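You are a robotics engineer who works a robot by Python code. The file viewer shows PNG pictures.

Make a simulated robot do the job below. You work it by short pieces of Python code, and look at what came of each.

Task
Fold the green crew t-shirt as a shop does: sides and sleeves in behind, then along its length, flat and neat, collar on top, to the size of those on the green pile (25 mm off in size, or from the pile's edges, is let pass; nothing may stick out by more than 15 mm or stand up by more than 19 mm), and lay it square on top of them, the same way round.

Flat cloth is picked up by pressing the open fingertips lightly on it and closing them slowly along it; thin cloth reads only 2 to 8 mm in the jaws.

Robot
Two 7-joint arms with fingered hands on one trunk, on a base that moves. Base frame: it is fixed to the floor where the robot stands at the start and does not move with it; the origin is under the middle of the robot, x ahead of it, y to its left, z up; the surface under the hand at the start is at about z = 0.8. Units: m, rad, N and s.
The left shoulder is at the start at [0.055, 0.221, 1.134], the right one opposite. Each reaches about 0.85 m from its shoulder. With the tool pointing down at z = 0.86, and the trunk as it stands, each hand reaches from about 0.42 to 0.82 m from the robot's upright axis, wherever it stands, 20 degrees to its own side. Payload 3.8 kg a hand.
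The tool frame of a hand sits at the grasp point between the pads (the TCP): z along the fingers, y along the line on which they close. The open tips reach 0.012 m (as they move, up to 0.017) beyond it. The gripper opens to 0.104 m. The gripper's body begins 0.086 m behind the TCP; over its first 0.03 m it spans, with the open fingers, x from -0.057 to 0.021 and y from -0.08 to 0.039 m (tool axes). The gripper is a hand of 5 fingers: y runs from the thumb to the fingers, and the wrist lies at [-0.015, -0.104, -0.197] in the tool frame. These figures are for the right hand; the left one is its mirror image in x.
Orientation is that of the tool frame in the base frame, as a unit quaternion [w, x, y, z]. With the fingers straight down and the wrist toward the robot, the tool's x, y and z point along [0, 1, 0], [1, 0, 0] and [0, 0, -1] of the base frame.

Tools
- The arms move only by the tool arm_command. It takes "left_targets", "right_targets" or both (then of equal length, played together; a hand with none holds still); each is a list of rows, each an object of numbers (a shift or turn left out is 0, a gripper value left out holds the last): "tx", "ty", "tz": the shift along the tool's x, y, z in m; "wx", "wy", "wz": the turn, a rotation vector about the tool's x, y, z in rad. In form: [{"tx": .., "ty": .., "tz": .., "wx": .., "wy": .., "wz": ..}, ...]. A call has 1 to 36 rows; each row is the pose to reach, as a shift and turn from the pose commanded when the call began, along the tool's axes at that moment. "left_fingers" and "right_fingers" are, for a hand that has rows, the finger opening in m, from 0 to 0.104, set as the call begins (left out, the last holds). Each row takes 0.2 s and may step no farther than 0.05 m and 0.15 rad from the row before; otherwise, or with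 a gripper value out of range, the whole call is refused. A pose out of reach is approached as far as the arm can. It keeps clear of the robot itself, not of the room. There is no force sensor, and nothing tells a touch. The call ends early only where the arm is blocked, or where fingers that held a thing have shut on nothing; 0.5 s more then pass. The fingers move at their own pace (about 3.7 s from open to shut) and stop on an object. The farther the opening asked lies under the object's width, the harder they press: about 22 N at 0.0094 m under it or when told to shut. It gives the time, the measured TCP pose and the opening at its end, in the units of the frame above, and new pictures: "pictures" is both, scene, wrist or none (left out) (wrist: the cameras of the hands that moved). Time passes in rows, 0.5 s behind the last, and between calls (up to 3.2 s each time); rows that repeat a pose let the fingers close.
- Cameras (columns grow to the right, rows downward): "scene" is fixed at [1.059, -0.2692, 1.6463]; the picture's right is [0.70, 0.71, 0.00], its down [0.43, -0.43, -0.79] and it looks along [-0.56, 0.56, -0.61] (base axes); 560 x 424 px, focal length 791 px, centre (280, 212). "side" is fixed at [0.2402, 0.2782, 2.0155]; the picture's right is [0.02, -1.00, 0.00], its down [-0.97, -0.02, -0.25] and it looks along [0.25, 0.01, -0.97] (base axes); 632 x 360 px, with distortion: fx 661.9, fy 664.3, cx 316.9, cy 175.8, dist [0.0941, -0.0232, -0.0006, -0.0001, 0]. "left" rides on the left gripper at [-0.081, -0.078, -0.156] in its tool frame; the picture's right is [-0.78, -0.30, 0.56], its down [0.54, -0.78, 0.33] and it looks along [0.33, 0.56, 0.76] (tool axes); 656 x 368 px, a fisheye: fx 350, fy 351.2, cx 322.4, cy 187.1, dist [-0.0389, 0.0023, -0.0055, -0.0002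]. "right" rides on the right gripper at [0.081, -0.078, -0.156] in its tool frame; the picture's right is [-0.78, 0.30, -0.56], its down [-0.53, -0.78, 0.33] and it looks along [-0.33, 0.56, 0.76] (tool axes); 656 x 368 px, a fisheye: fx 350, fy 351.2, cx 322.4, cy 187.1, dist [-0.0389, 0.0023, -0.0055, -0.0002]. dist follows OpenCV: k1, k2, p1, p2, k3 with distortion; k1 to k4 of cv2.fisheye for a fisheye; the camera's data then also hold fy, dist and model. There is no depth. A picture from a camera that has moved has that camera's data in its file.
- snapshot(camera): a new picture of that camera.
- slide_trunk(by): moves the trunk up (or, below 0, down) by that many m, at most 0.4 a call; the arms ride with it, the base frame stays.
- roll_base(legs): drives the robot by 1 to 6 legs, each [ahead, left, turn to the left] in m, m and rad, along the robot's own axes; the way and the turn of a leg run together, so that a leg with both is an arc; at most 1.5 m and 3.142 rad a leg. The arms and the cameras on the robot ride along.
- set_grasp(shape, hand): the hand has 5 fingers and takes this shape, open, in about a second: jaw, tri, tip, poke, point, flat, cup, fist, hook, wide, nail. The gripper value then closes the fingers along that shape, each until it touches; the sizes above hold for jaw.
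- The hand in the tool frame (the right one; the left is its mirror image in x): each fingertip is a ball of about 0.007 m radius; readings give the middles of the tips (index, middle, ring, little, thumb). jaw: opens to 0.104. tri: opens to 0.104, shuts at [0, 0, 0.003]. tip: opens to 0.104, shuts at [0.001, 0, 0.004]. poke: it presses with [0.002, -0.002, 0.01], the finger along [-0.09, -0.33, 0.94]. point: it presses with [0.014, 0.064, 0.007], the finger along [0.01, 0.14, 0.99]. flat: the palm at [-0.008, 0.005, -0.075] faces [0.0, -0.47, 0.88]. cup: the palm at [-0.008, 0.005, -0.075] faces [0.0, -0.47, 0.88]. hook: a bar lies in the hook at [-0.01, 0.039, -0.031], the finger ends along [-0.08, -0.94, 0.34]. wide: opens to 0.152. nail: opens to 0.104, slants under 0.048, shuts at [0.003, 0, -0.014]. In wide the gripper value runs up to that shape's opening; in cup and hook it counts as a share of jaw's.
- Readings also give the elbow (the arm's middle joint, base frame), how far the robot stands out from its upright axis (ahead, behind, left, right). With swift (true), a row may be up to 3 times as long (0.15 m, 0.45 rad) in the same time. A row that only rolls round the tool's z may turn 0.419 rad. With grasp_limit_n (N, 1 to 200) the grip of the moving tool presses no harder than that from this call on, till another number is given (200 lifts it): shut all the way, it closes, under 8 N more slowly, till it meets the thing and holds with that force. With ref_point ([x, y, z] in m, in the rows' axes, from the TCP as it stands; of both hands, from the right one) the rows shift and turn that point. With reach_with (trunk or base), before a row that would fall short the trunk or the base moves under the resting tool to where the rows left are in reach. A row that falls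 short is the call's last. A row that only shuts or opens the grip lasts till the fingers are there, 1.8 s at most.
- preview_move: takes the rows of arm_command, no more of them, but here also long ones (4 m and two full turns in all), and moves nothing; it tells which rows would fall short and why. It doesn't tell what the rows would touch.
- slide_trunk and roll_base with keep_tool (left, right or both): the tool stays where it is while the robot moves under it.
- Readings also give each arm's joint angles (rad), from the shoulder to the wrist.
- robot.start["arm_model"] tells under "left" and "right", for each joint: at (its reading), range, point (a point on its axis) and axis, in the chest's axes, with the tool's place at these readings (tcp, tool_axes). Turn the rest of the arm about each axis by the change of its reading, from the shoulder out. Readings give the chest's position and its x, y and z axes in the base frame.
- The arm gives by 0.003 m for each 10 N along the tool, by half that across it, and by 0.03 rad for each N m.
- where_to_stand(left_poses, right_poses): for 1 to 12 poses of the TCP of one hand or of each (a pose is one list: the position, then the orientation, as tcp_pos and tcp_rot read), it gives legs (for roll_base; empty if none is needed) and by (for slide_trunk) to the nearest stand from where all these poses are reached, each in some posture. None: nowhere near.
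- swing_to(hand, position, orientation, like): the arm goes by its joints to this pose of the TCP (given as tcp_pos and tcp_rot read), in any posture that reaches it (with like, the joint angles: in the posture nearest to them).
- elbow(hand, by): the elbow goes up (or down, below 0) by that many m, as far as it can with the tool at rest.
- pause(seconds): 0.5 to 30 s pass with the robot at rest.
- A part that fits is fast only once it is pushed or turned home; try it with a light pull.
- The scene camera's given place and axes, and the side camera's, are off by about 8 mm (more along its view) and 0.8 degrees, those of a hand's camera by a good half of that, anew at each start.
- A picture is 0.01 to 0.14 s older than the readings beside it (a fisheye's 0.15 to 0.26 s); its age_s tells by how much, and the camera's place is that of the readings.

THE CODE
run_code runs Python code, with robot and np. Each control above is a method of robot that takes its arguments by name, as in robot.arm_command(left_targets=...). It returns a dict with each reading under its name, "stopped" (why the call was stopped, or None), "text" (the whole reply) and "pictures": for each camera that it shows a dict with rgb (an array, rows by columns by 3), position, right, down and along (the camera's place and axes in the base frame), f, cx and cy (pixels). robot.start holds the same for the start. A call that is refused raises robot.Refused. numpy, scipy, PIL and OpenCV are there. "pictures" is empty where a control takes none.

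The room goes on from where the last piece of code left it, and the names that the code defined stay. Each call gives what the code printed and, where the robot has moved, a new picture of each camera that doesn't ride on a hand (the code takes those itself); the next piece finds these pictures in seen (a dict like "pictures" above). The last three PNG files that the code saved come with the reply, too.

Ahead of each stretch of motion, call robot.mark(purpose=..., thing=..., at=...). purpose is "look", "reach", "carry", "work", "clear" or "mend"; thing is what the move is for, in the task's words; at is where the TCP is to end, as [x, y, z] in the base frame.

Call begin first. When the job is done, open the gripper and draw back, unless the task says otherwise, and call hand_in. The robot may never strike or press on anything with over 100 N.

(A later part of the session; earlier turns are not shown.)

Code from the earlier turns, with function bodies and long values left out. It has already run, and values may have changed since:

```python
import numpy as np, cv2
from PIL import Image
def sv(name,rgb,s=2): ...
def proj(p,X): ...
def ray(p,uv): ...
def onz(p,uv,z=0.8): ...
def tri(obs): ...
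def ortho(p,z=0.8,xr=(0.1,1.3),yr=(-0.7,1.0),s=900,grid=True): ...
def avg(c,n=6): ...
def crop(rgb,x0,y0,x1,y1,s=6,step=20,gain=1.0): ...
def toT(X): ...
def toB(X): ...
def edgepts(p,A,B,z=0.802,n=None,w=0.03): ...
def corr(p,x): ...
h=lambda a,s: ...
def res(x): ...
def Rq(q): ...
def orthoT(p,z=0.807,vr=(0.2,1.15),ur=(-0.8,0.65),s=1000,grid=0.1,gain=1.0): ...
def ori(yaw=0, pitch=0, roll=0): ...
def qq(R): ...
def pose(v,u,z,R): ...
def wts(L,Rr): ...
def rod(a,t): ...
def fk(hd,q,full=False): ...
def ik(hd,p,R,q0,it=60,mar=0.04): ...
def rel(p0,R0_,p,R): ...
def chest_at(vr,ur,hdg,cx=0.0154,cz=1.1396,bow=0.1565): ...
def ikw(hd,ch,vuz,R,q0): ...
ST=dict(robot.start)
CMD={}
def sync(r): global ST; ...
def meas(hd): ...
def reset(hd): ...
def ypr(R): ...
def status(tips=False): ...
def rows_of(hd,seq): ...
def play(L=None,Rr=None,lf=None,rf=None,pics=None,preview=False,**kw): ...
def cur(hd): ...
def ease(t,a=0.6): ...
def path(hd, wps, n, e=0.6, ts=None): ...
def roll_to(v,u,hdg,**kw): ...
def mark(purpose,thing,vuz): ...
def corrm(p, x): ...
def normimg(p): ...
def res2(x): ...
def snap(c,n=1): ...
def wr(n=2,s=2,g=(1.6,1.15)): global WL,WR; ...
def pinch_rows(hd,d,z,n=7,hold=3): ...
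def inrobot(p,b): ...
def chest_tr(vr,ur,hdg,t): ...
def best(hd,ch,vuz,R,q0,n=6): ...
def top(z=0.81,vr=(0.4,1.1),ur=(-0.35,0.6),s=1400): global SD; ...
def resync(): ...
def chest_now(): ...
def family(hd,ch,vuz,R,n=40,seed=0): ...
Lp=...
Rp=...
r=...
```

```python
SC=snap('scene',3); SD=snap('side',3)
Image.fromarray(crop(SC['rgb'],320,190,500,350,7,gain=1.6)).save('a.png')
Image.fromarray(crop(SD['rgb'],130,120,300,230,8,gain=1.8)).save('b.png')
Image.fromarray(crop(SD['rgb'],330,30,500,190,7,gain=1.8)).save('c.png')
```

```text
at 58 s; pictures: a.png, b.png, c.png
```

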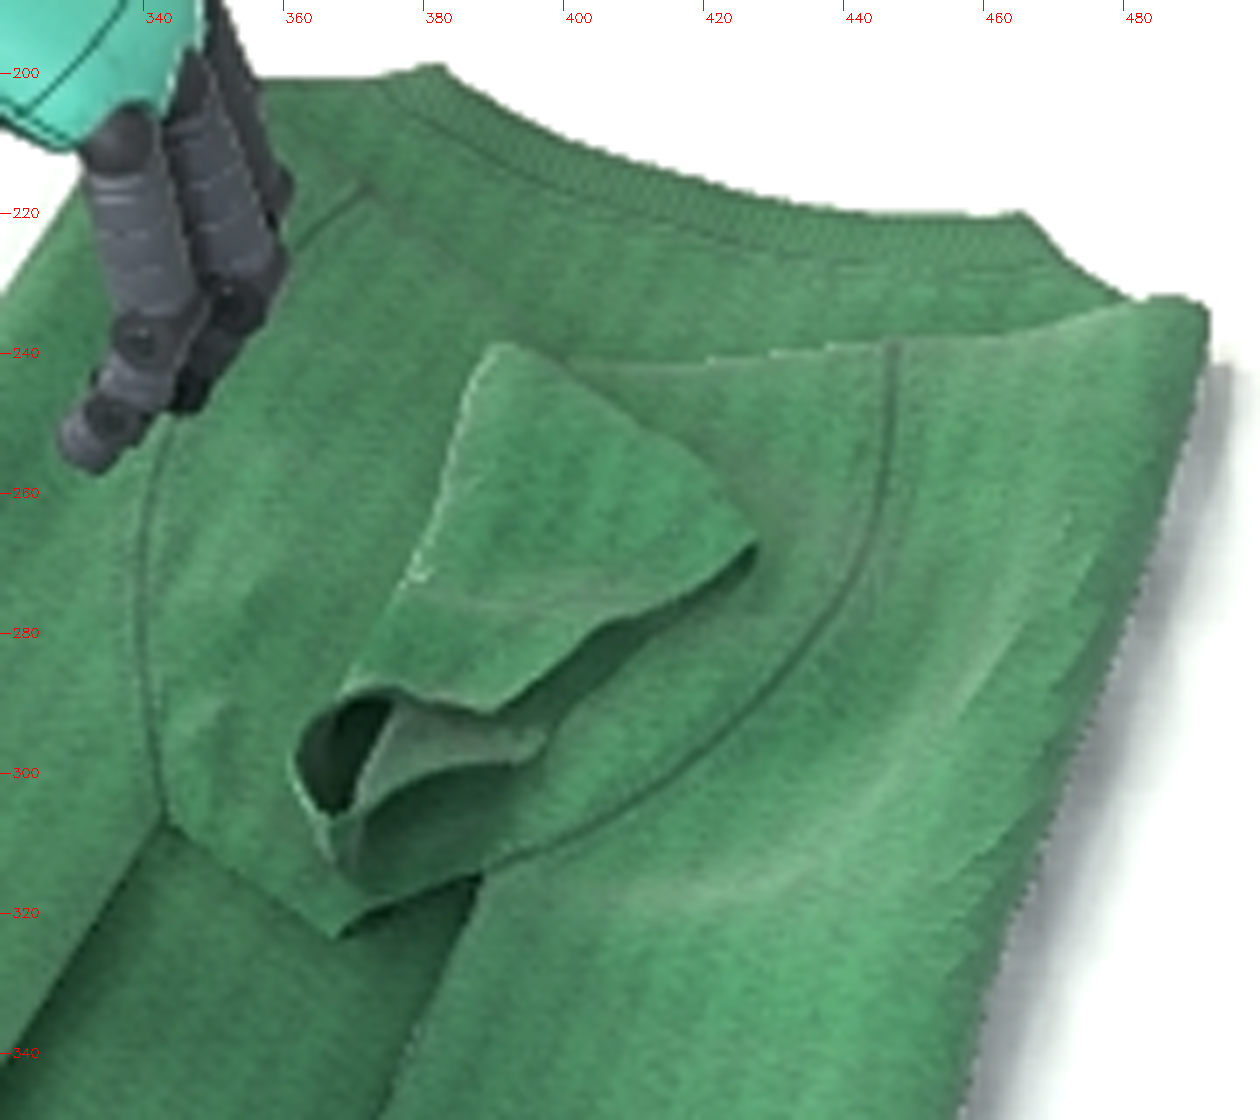

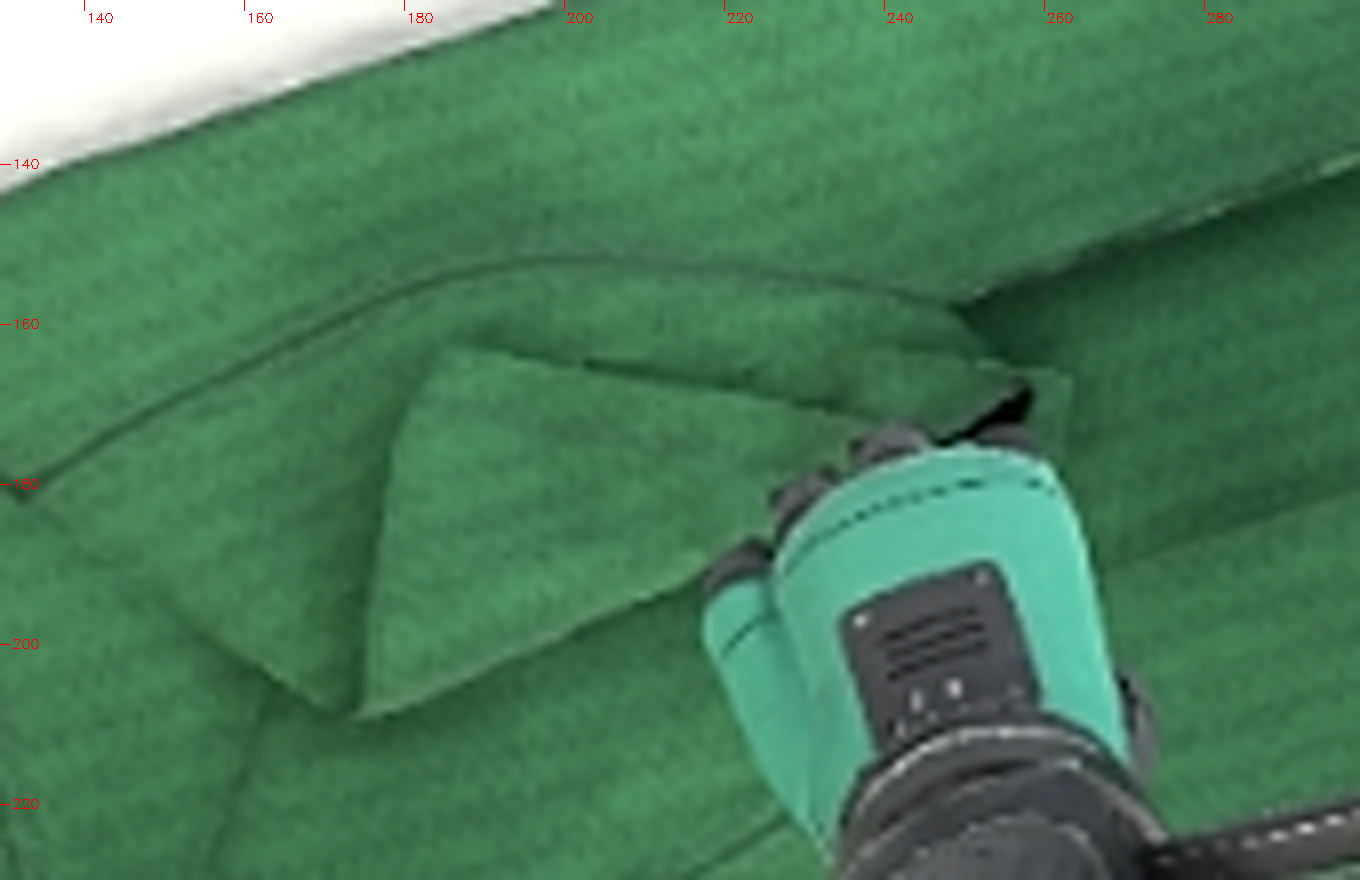

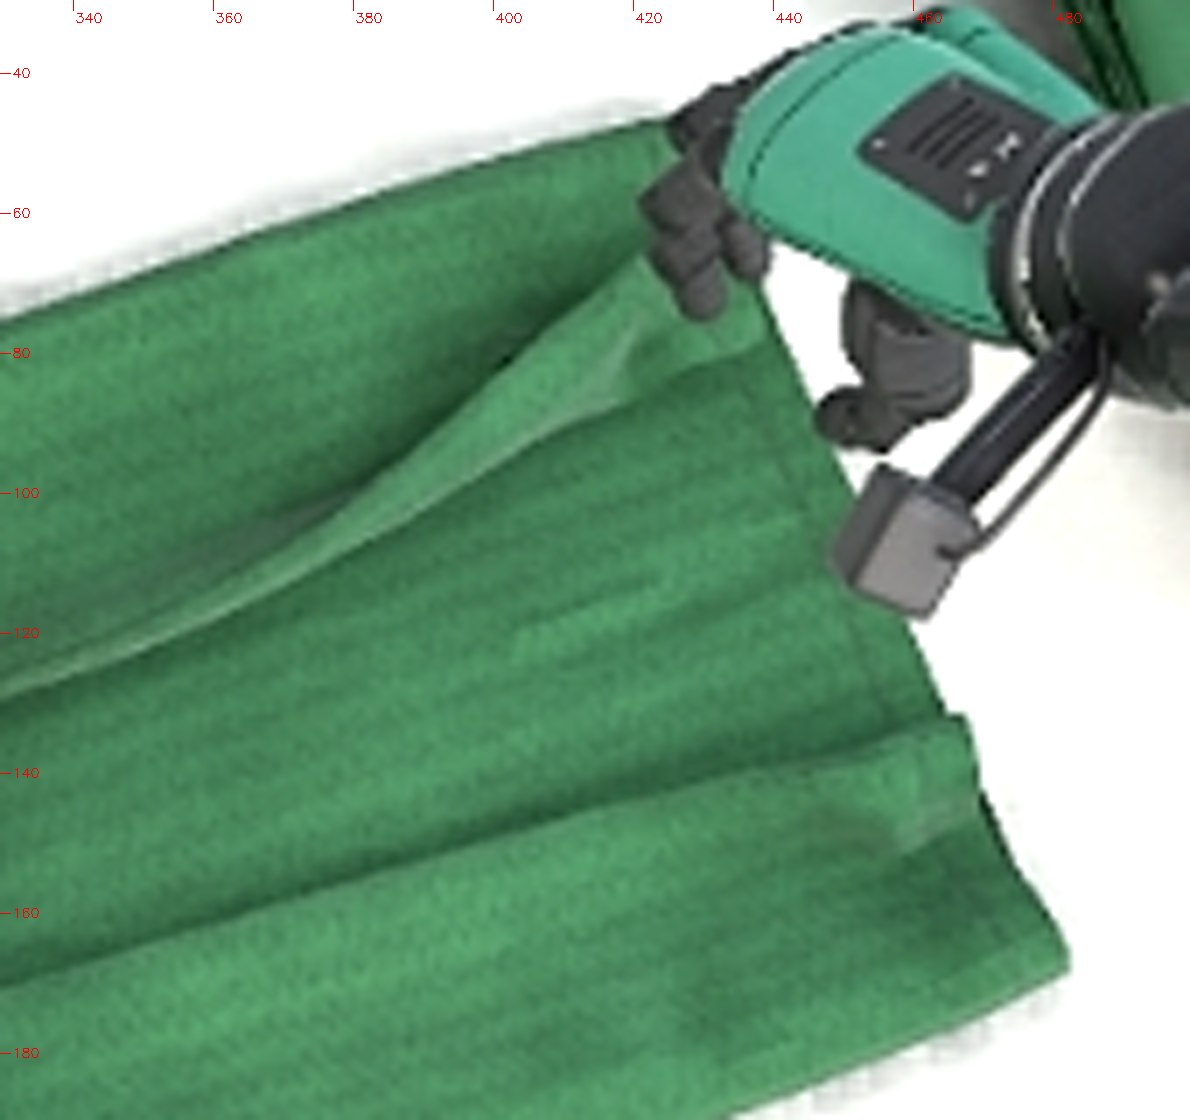

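```python
status()
for nm,a,b in(('tip',(427.5,267),(185,163)),('crease end',(390,239),(174,209)),('shoulder seam',(447.5,238.5),(132,181.5)),('armpit',(388,314.5),(249,158)),('near sleeve corner',(368,323),(263.5,166.5)),('cuff corner',(367,306),(258,167)),('inner ply',(397,296),(237,163.5))):
    X,e=tri([(SC,a),(SD,b)]); print(nm,toT(X).round(4),e)
WR=snap('right',2); WL=snap('left',4)
for nm,a,b in(('crease corner',h((612,546),2),(439.5,78.5)),('bump',h((545,470),2),(420,78))):
    X,e=tri([(WR,a),(SD,b)]); print(nm,toT(X).round(4),e)
# side seam curve: intersect the side view's rays with the right hand view's seam line
seamR=np.array([h(p,2) for p in[(615,430),(540,390),(470,352),(400,310),(350,280),(290,230),(230,160),(170,80),(130,10)]])
seamR=np.concatenate([np.linspace(seamR[i],seamR[i+1],40) for i in range(len(seamR)-1)])
for uv in((420,67),(410,75),(400,84),(390,93),(380,100),(365,111),(350,120),(332,127)):
    zs=np.arange(0.80,0.87,0.001); d=[np.linalg.norm(seamR-proj(WR,onz(SD,[uv],z)[0]),axis=1).min() for z in zs]; k=np.argmin(d); print(uv,toT(onz(SD,[uv],zs[k])[0]).round(3),round(d[k],1))
```

```text
left meas [0.5801 0.1987 0.9023] ypr [ 0.3  0.2 -0. ] gap 0.0360 | cmd [0.58 0.2  0.9 ] [-0. -0.  0.]
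right meas [ 0.6995 -0.193   0.9018] ypr [19.9  0.4  0.4] gap 0.0350 | cmd [ 0.7   -0.192  0.9  ] [20. -0.  0.]
base [0.1077 0.0778] -12.2 t 57.7 stopped None
tip [0.7204 0.3024 0.8303] [array([ 0.5, -0.2]), array([0.3, 0.3])]
crease end [0.6445 0.3465 0.8268] [array([ 0. , -0.1]), array([0. , 0.1])]
shoulder seam [0.7254 0.4082 0.8097] [array([ 0.1, -0.1]), array([0.1, 0.1])]
armpit [0.6947 0.1873 0.8206] [array([-0.2, -0. ]), array([-0.1, -0.1])]
near sleeve corner [0.672  0.1663 0.8128] [array([-0.1, -0. ]), array([-0., -0.])]
cuff corner [0.6665 0.1761 0.8367] [array([ 0.7, -0.2]), array([0.4, 0.4])]
inner ply [0.6932 0.2141 0.8321] [array([-3.7,  0.8]), array([-2.2, -2.1])]
crease corner [ 0.7181 -0.2075  0.845 ] [array([-3.4, -2.6]), array([ 1.5, -0.7])]
bump [ 0.7463 -0.1826  0.7977] [array([1.8, 0.2]), array([-0.5,  0.7])]
(420, 67) [ 0.753 -0.179  0.842] 0.3
(410, 75) [ 0.746 -0.156  0.837] 0.5
(400, 84) [ 0.736 -0.132  0.835] 0.3
(390, 93) [ 0.725 -0.108  0.835] 0.2
(380, 100) [ 0.72  -0.086  0.828] 0.1
(365, 111) [ 0.708 -0.051  0.83 ] 0.2
(350, 120) [ 0.695 -0.015  0.848] 0.0
(332, 127) [0.694 0.021 0.845] 0.1
at 58 s; pictures: none, as the robot has not moved
```

```python
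resync()
mark('mend','turned-back sleeve end and side seam of the green t-shirt',[0.56,0.286,0.836])
Lp=path('left',[([0.68,0.27,0.885],ori(0,-10)),([0.722,0.286,0.853],ori(0,-15)),([0.715,0.286,0.8355],ori(0,-15)),([0.64,0.286,0.836],ori(0,-15)),([0.56,0.286,0.834],ori(0,-15)),([0.54,0.27,0.88],ori(0,-15))],24,e=0.2,ts=[0.18,0.3,0.38,0.62,0.86,1])
Rp=path('right',[([0.745,-0.182,0.885],ori(16,-10)),([0.767,-0.181,0.855],ori(15,-15)),([0.762,-0.181,0.8365],ori(15,-15)),([0.71,-0.183,0.833],ori(15,-15)),([0.655,-0.185,0.832],ori(15,-15)),([0.65,-0.185,0.88],ori(20,-15))],24,e=0.2,ts=[0.18,0.3,0.38,0.62,0.86,1])
r=play(Lp,Rp,preview=True)
if 'short' not in r['text']:
    r=play(Lp,Rp); status(); wr(); top()
```

```text
right hand would fall short: row 5, 6, 7, 8, 9, 10, 11, 12, 13 (row 5: joint 7 at its end (1 is at the shoulder); short by 0.012 m and 0.052 rad; another posture of the arm reaches the last pose; with reach_with the robot looks for a place from which the rows are in reach)
at 58 s; pictures: scene, side
```

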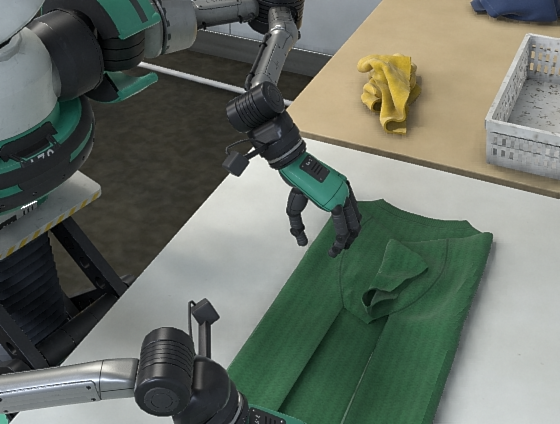

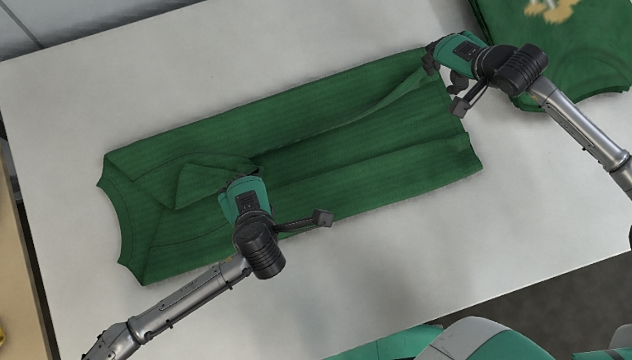

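```python
ch=chest_now(); print(ST['right_joint angles'])
tgt=[0.735,-0.181,0.915]; Rt=ori(15,-12)
q,e,pts=ikw('right',ch,tgt,Rt,[1.4,0.49,-1.44,1.14,0.77,-0.9,0.6]); print(q,e,toT(ch[0]+ch[1]@pts[3]))
q0=np.array(ST['right_joint angles'])
for t in np.linspace(0,1,9):
    p,R=fk('right',q0+(q-q0)*t); cam=p+R@np.array([0.081,-0.078,-0.156]); print(round(t,2),toT(ch[0]+ch[1]@p).round(3),toT(ch[0]+ch[1]@cam).round(3))
```

```text
[1.351, 0.691, -1.126, 1.452, -1.955, 1.077, -3.012]
[ 1.5767  0.4078 -1.2888  1.0127  1.2905 -1.2492  0.1046] 2.0446513673689926e-16 [ 0.3641 -0.3     1.0998]
0.0 [ 0.699 -0.193  0.902] [ 0.598 -0.145  1.058]
0.12 [ 0.724 -0.095  0.969] [ 0.636 -0.141  1.134]
0.25 [ 0.76  -0.061  1.071] [ 0.68  -0.192  1.185]
0.38 [ 0.809 -0.098  1.153] [ 0.714 -0.264  1.175]
0.5 [ 0.855 -0.178  1.173] [ 0.723 -0.305  1.112]
0.62 [ 0.877 -0.251  1.123] [ 0.707 -0.287  1.042]
0.75 [ 0.862 -0.279  1.033] [ 0.679 -0.225  1.012]
0.88 [ 0.81  -0.249  0.951] [ 0.663 -0.157  1.034]
1.0 [ 0.735 -0.181  0.915] [ 0.672 -0.114  1.084]
at 58 s; pictures: none, as the robot has not moved
```

```python
mark('mend','turned-back sleeve end and side seam of the green t-shirt',tgt)
try:
    r=sync(robot.swing_to(hand='right',position=[float(a) for a in toB(tgt)],orientation=qq(Rt),like=[float(a) for a in q]))
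    CMD['right']=(toB(tgt),Rt); status(); print(ST['right_joint angles'])
    mark('mend','turned-back sleeve end and side seam of the green t-shirt',[0.54,0.27,0.88])
    Rp=path('right',[([0.757,-0.181,0.88],ori(15,-14)),([0.767,-0.181,0.855],ori(15,-15)),([0.762,-0.181,0.8365],ori(15,-15)),([0.71,-0.183,0.833],ori(15,-15)),([0.655,-0.185,0.832],ori(15,-15)),([0.65,-0.185,0.88],ori(20,-15))],24,e=0.2,ts=[0.18,0.3,0.38,0.62,0.86,1])
    r=play(Lp,Rp,preview=True)
    if 'short' not in r['text']:
        r=play(Lp,Rp); status(); wr(); top()
except robot.Refused as ex: print('refused',ex)
```

```text
left meas [0.5802 0.1989 0.9023] ypr [ 0.3  0.2 -0. ] gap 0.0360 | cmd [0.5801 0.1987 0.9011] [-0. -0.  0.]
right meas [ 0.735  -0.1808  0.9153] ypr [ 14.9 -12.1   0.1] gap 0.0350 | cmd [ 0.735 -0.181  0.915] [ 15. -12.   0.]
base [0.1077 0.0778] -12.2 t 62.9 stopped None
[1.548, 0.401, -1.232, 1.012, 1.248, -1.272, 0.096]
every row is in reach
left meas [0.5392 0.2696 0.8812] ypr [  0.1 -14.8  -0.4] gap 0.0360 | cmd [0.54 0.27 0.88] [ -0. -15.  -0.]
right meas [ 0.65   -0.1849  0.8808] ypr [ 20.  -15.   -0.2] gap 0.0350 | cmd [ 0.65  -0.185  0.88 ] [ 20. -15.   0.]
base [0.1077 0.0778] -12.2 t 68.1 stopped None
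at 68 s; pictures: scene, side, l.png, r.png, t.png
```

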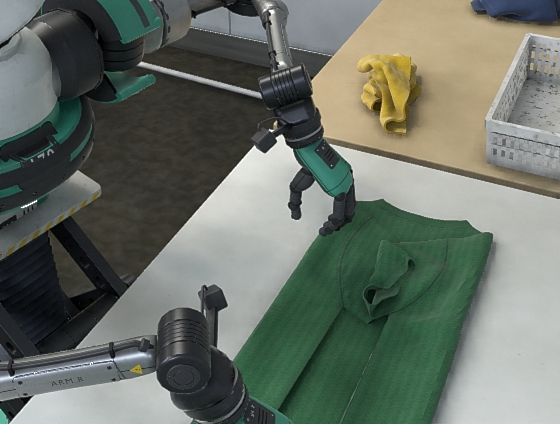

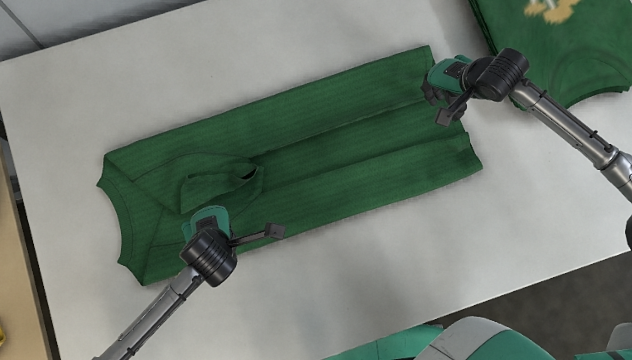

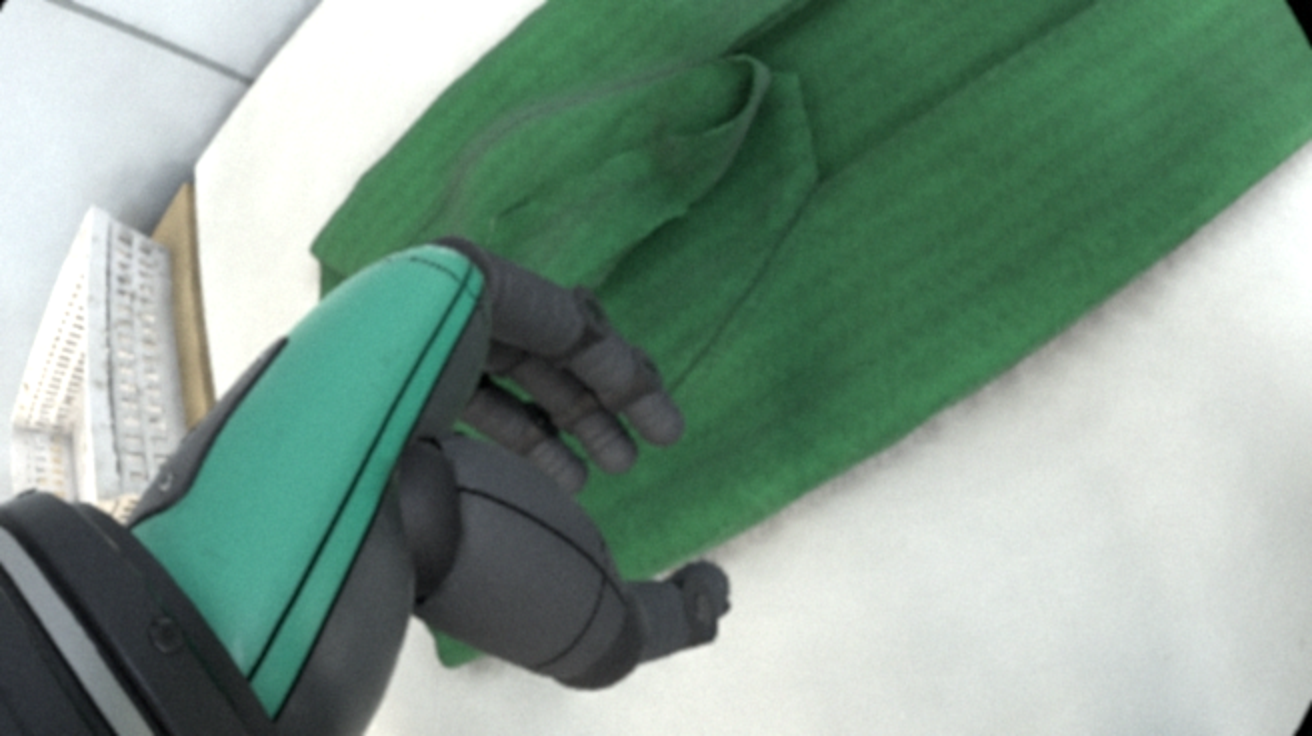

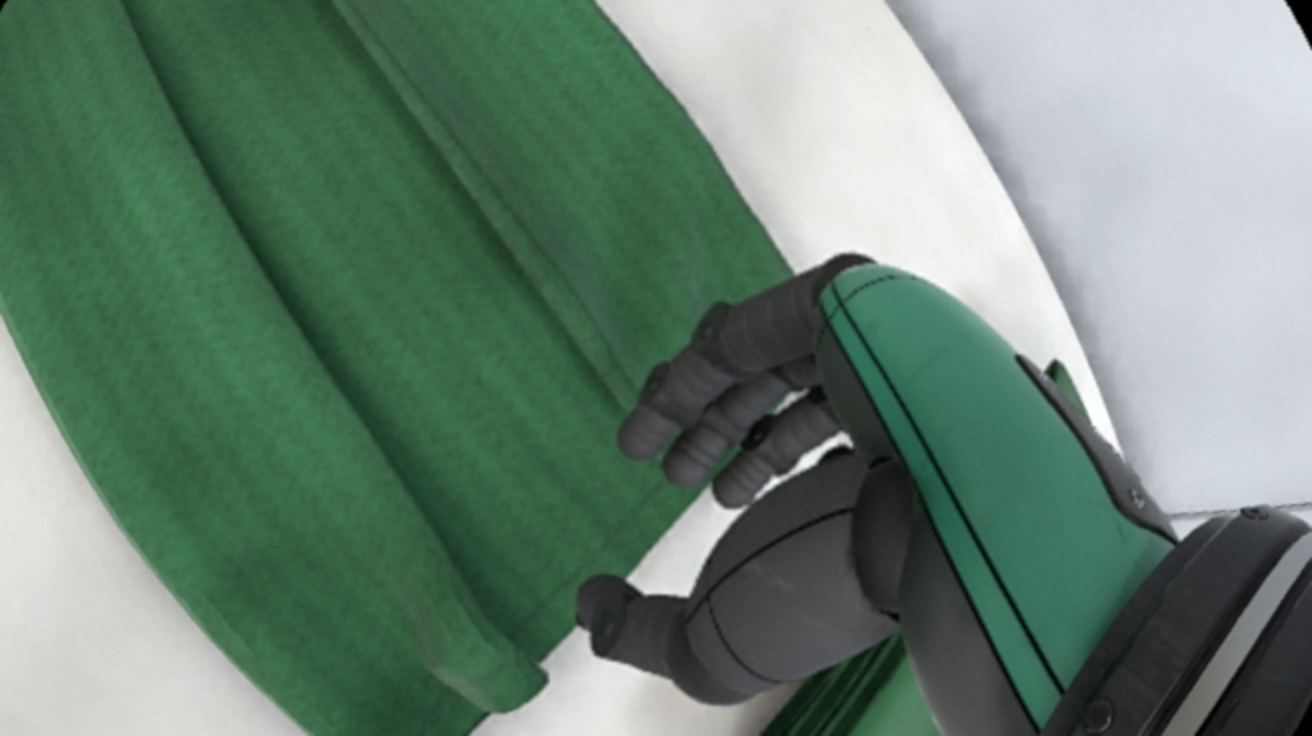

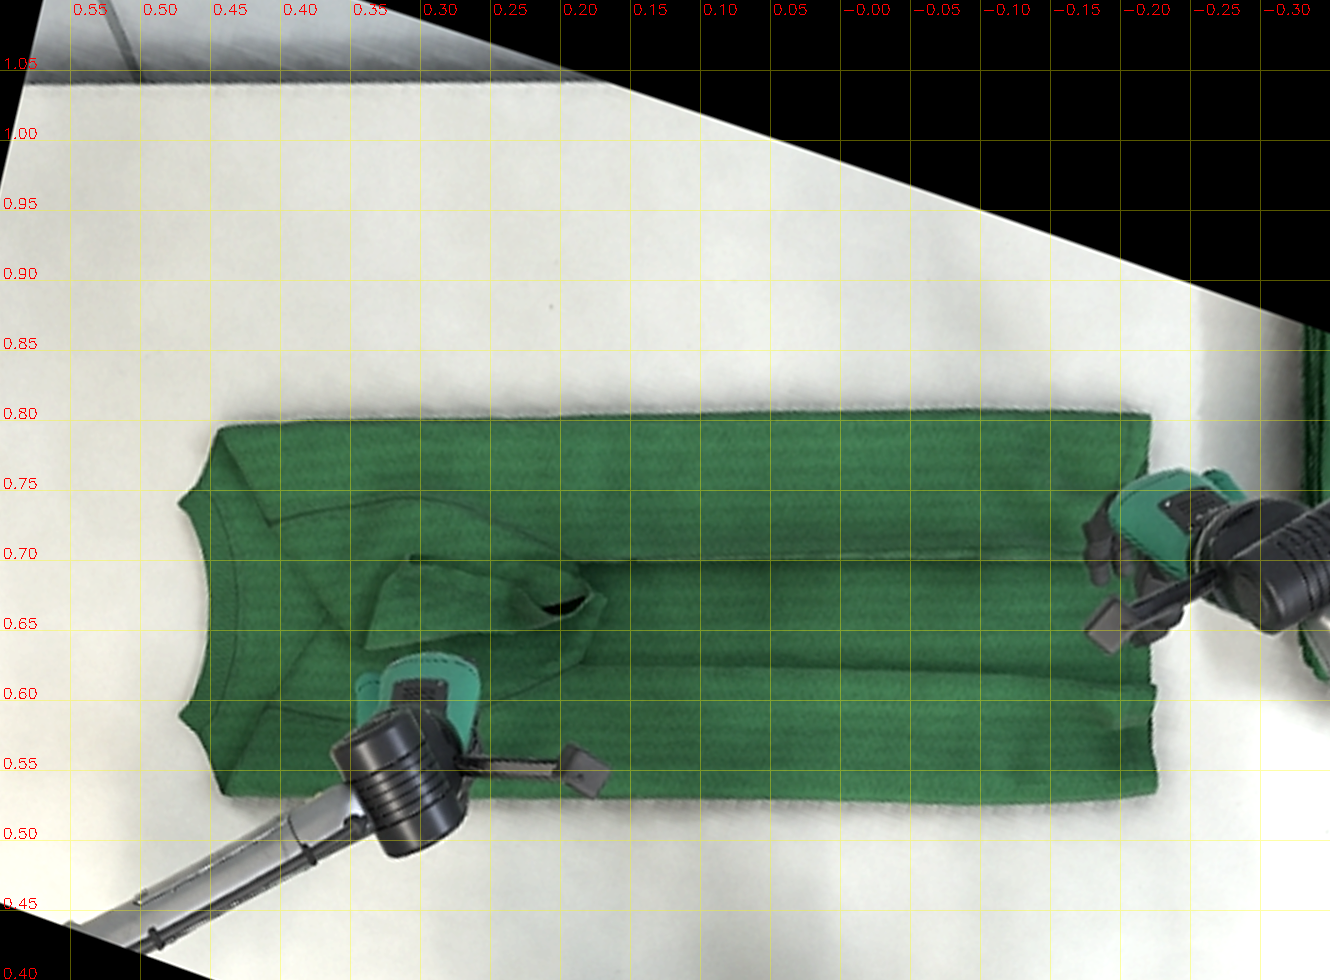

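```python
SC=snap('scene',3); SD=snap('side',3)
Image.fromarray(crop(SC['rgb'],330,210,470,340,8,gain=1.6)).save('a.png')
Image.fromarray(crop(SD['rgb'],150,135,280,230,9,gain=1.8)).save('b.png')
```

```text
at 68 s; pictures: a.png, b.png
```

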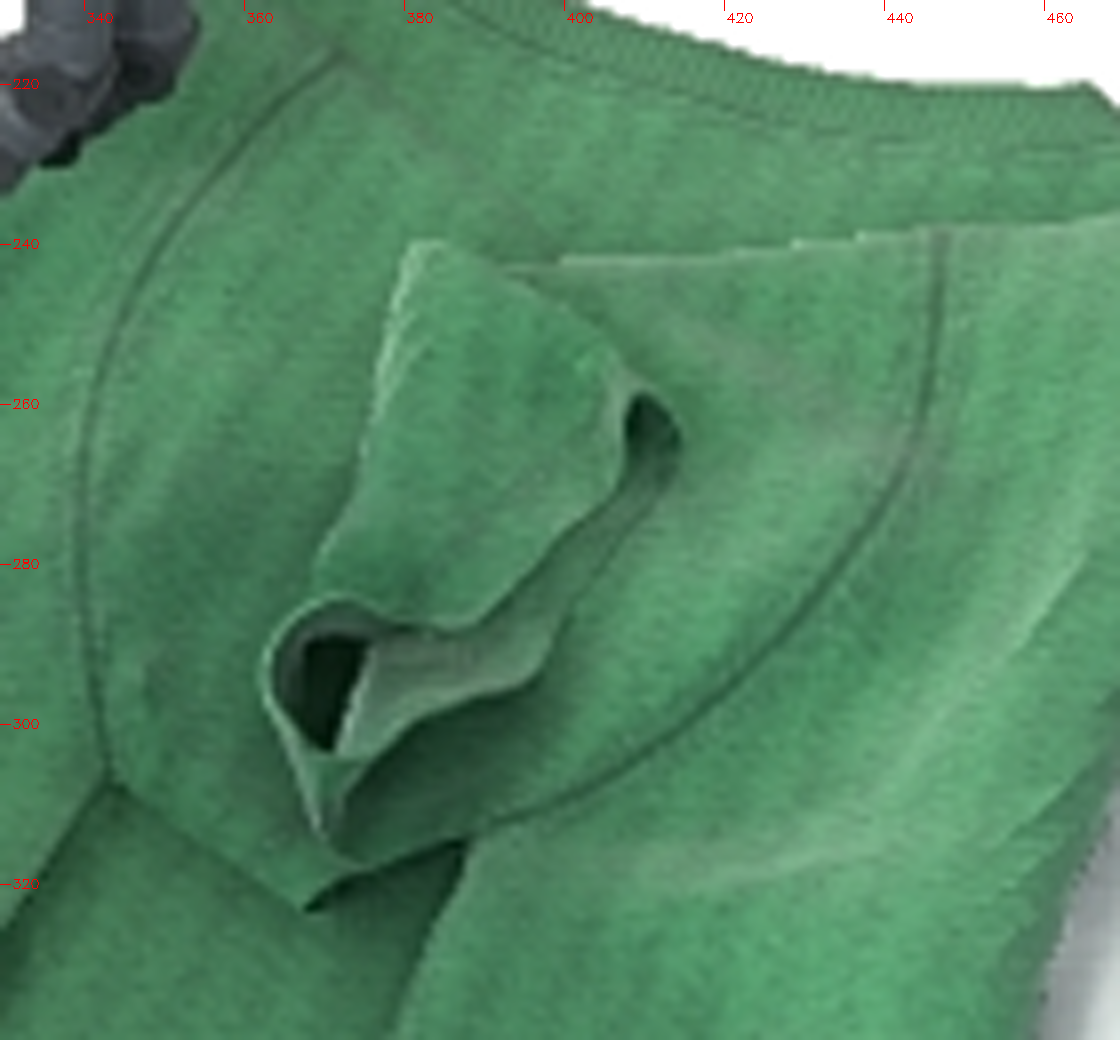

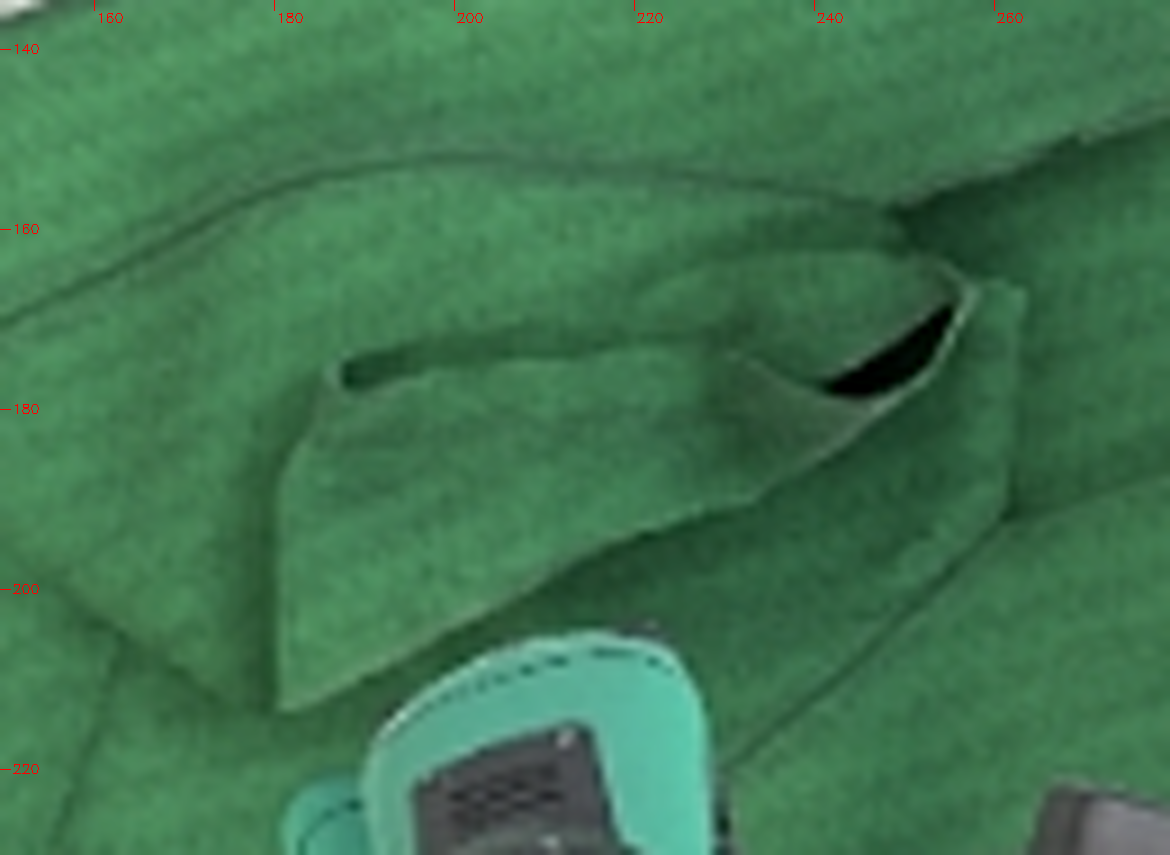

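```python
def curve3d(pa,ptsa,pb,curveb,zr=(0.80,0.88)):
    cb=np.array(curveb,float); cb=np.concatenate([np.linspace(cb[i],cb[i+1],30) for i in range(len(cb)-1)])
    for uv in ptsa:
        zs=np.arange(zr[0],zr[1],0.0005); d=[np.linalg.norm(cb-proj(pb,onz(pa,[uv],z)[0]),axis=1).min() for z in zs]; k=np.argmin(d); print('  ',uv,toT(onz(pa,[uv],zs[k])[0]).round(3),round(d[k],1))
print('inner ply'); curve3d(SD,[(250,163),(243,162),(235,162.5),(228,165),(222,168),(210,170),(200,171),(188,174)],SC,[(371,312),(374,305),(380,300),(390,296.5),(396,295),(400,285),(405,278),(410,272),(414,265)])
print('outer ply'); curve3d(SD,[(255,170),(248,178),(240,178),(230,173),(215,173.5),(200,175),(190,178)],SC,[(368,312),(363,295),(366,286),(372,284),(380,288),(390,286),(400,276),(407,268),(408,260)])
print('armhole seam'); curve3d(SD,[(245,157),(235,154.5),(225,153.5),(210,152),(195,152),(180,156),(160,166)],SC,[(388,314),(400,310),(415,301),(430,287),(441,272),(445,258),(447,240)])
print('crease'); curve3d(SD,[(181,213),(195,207),(210,199),(225,192)],SC,[(381,240),(377,255),(374,270),(369,282),(363,293)])
```

```text
inner ply
   (250, 163) [0.679 0.188 0.84 ] 0.1
   (243, 162) [0.685 0.2   0.838] 0.1
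   (235, 162.5) [0.691 0.214 0.832] 0.1
   (228, 165) [0.693 0.229 0.823] 0.0
   (222, 168) [0.692 0.241 0.821] 0.1
   (210, 170) [0.694 0.263 0.826] 0.0
   (200, 171) [0.698 0.281 0.828] 0.1
   (188, 174) [0.7   0.304 0.826] 1.5
outer ply
   (255, 170) [0.658 0.184 0.858] 0.1
   (248, 178) [0.653 0.2   0.84 ] 0.1
   (240, 178) [0.657 0.214 0.842] 0.1
   (230, 173) [0.675 0.229 0.832] 0.1
   (215, 173.5) [0.684 0.256 0.828] 0.1
   (200, 175) [0.69  0.283 0.828] 0.1
   (190, 178) [0.689 0.302 0.834] 0.8
armhole seam
   (245, 157) [0.699 0.194 0.82 ] 0.2
   (235, 154.5) [0.71  0.21  0.819] 0.1
   (225, 153.5) [0.719 0.227 0.818] 0.3
   (210, 152) [0.73  0.253 0.821] 0.2
   (195, 152) [0.737 0.28  0.825] 0.0
   (180, 156) [0.74  0.309 0.822] 0.2
   (160, 166) [0.736 0.35  0.815] 0.1
crease
   (181, 213) [0.633 0.336 0.828] 0.3
   (195, 207) [0.636 0.31  0.824] 0.1
   (210, 199) [0.642 0.279 0.821] 0.1
   (225, 192) [0.646 0.249 0.822] 0.1
at 68 s; pictures: none, as the robot has not moved
```

```python
mark('mend','turned-back sleeve end of the green t-shirt',[0.66,0.19,0.90])
r=sync(robot.set_grasp(shape='point',hand='left')); status(True); resync()
tipL=np.array(ST['left_fingertips'][0])
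def at_tip(vuz,R,tip): return (toT(toB(vuz)-R.apply(tip)),R)
Rk=ori(-10,-45)
w=[at_tip([0.68,0.20,0.895],ori(-5,-32),tipL),at_tip([0.712,0.175,0.862],Rk,tipL),at_tip([0.70,0.18,0.830],Rk,tipL),at_tip([0.68,0.202,0.826],Rk,tipL)]
Lp=path('left',w,12,e=0.4,ts=[0.35,0.6,0.8,1])
print([np.round(a[0],3) for a in w])
r=play(Lp,None,preview=True)
if 'short' not in r['text']:
    r=play(Lp,None); status(); WL=snap('left',4); sv('l.png',np.clip(WL['rgb']*1.6,0,255).astype(np.uint8))
    Image.fromarray(crop(snap('scene',2)['rgb'],310,190,490,360,6,gain=1.6)).save('a.png')
```

```text
left meas [0.5393 0.2697 0.8812] ypr [  0.3 -14.9  -0.4] gap 0.0000 | cmd [0.54 0.27 0.88] [ -0. -15.  -0.]
   tips [[-0.0136, 0.0636, -0.0012], [0.0095, -0.0079, -0.0521], [0.0249, -0.0097, -0.0602], [0.0382, -0.0099, -0.0615], [-0.0179, 0.0327, -0.0273]]
right meas [ 0.6499 -0.1849  0.8804] ypr [ 19.9 -15.   -0.2] gap 0.0350 | cmd [ 0.65  -0.185  0.88 ] [ 20. -15.   0.]
   tips [[0.0063, 0.0248, 0.0046], [-0.0104, 0.0248, 0.0042], [-0.0263, 0.0238, 0.0003], [-0.0427, 0.0267, -0.0125], [-0.0002, -0.0241, 0.003]]
base [0.1077 0.0778] -12.2 t 69.7 stopped None
[array([0.627, 0.218, 0.928]), array([0.669, 0.196, 0.906]), array([0.657, 0.201, 0.874]), array([0.637, 0.223, 0.87 ])]
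every row is in reach
left meas [0.638  0.2228 0.8714] ypr [-10.  -44.9  -0.4] gap 0.0961 | cmd [0.6372 0.2234 0.8701] [-10. -45.  -0.]
right meas [ 0.65   -0.1849  0.8804] ypr [ 19.9 -15.   -0.1] gap 0.0350 | cmd [ 0.6499 -0.1849  0.8798] [ 20. -15.   0.]
base [0.1077 0.0778] -12.2 t 72.6 stopped None
at 73 s; pictures: scene, side, l.png, a.png
```

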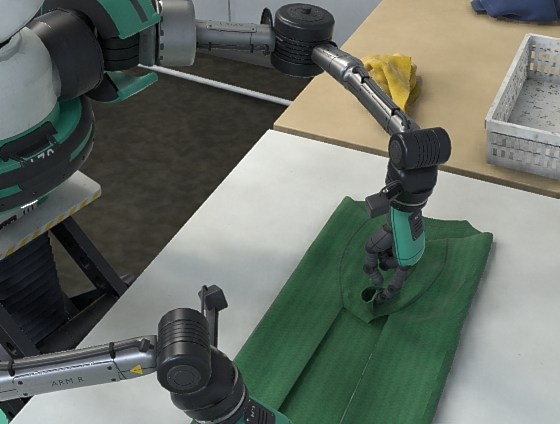

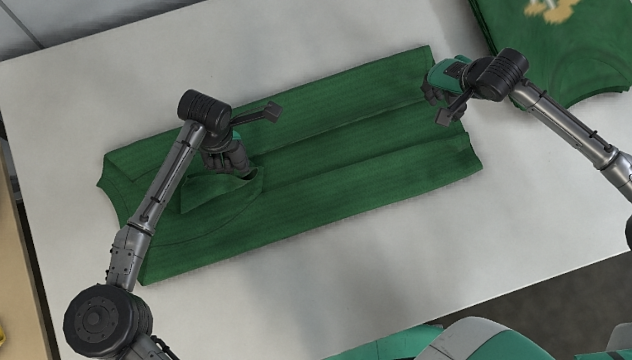

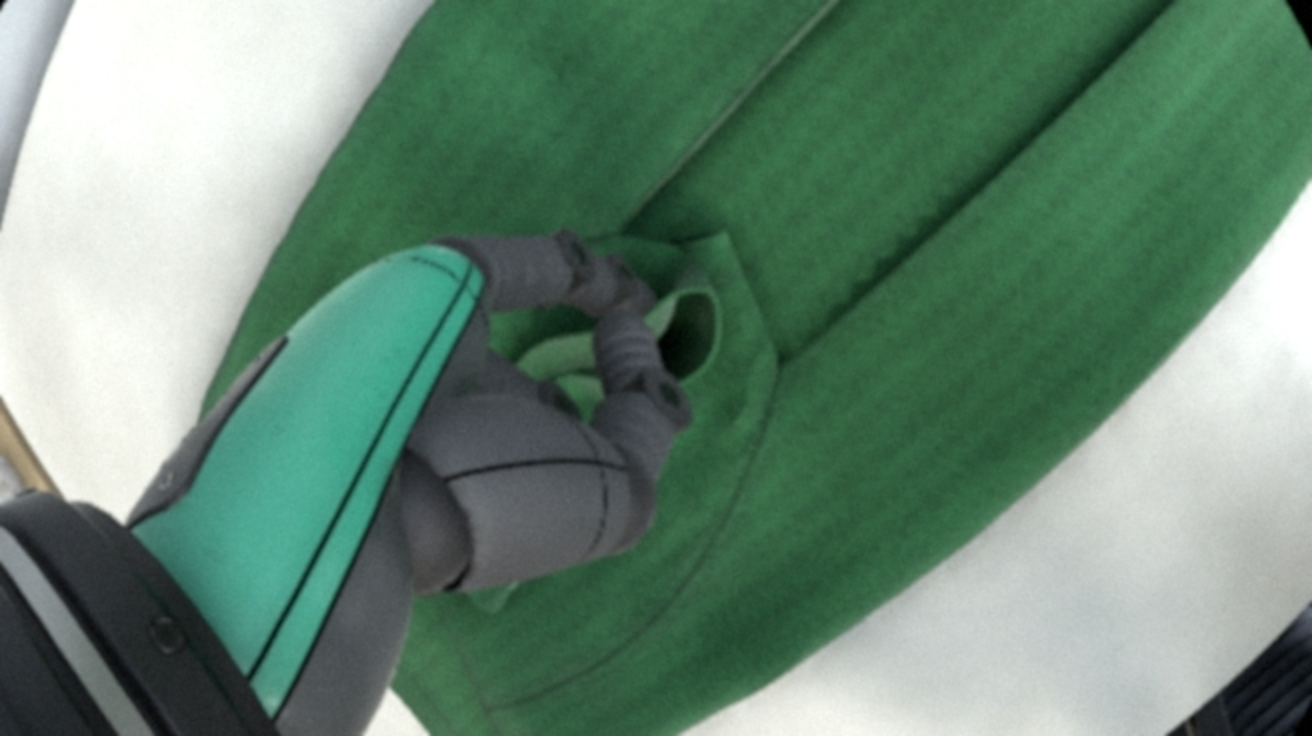

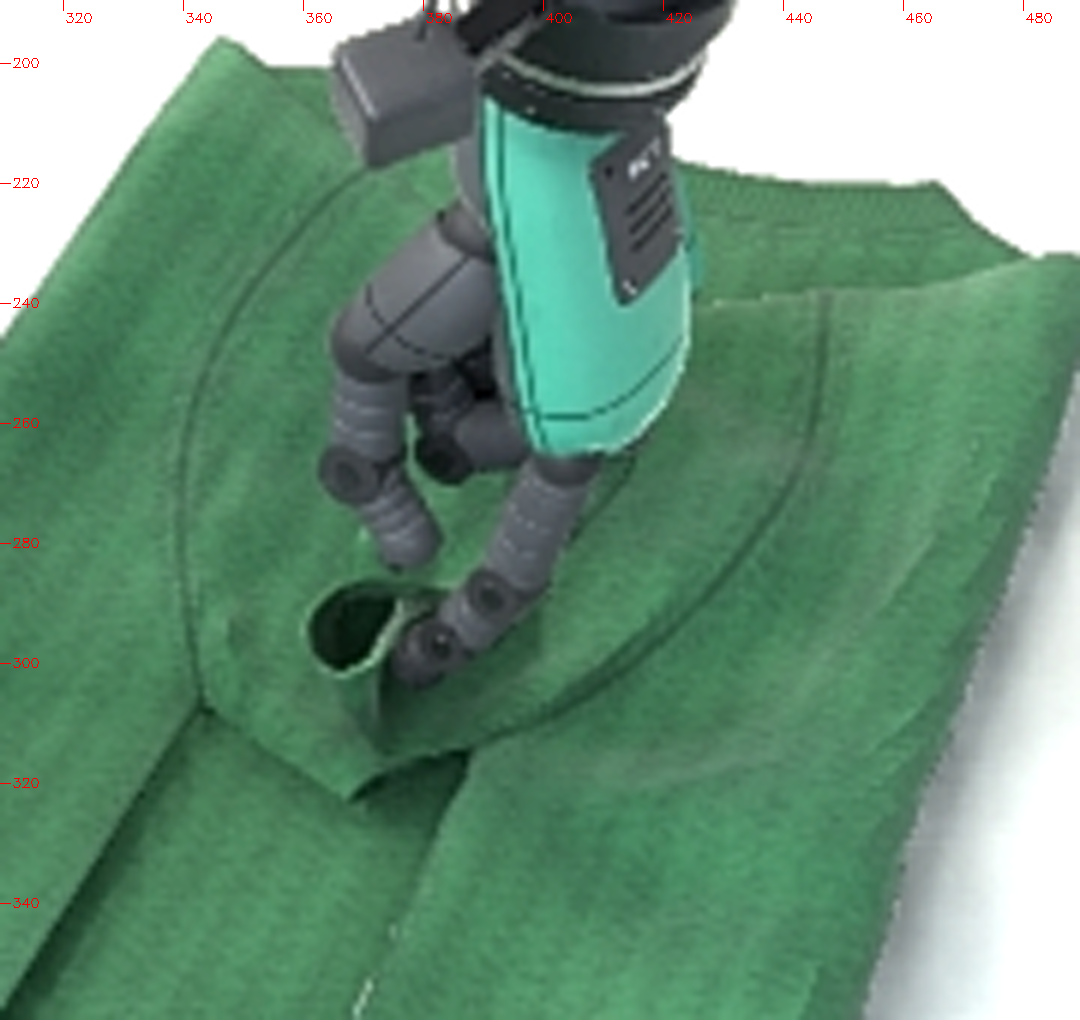

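```python
mark('mend','turned-back sleeve end of the green t-shirt',[0.50,0.31,0.90])
w=[at_tip([0.672,0.24,0.827],Rk,tipL),at_tip([0.662,0.278,0.830],Rk,tipL),at_tip([0.64,0.293,0.840],ori(-8,-40),tipL),at_tip([0.612,0.298,0.840],ori(-6,-34),tipL),at_tip([0.585,0.30,0.831],ori(-5,-32),tipL),at_tip([0.56,0.30,0.829],ori(-5,-32),tipL),at_tip([0.55,0.30,0.875],ori(-5,-32),tipL)]
Lp=path('left',w,20,e=0.2)
r=play(Lp,None,preview=True)
if 'short' not in r['text']:
    r=play(Lp,None); status(); WL=snap('left',4); sv('l.png',np.clip(WL['rgb']*1.6,0,255).astype(np.uint8)); top()
    Image.fromarray(crop(snap('scene',2)['rgb'],310,190,490,360,6,gain=1.6)).save('a.png')
```

```text
every row is in reach
left meas [0.4965 0.3176 0.9087] ypr [ -4.9 -32.   -0.5] gap 0.0961 | cmd [0.4968 0.3183 0.9077] [ -5. -32.  -0.]
right meas [ 0.6499 -0.185   0.8804] ypr [ 19.9 -15.   -0.2] gap 0.0350 | cmd [ 0.6499 -0.1849  0.8798] [ 20. -15.   0.]
base [0.1077 0.0778] -12.2 t 77.0 stopped None
at 77 s; pictures: scene, side, l.png, t.png, a.png
```

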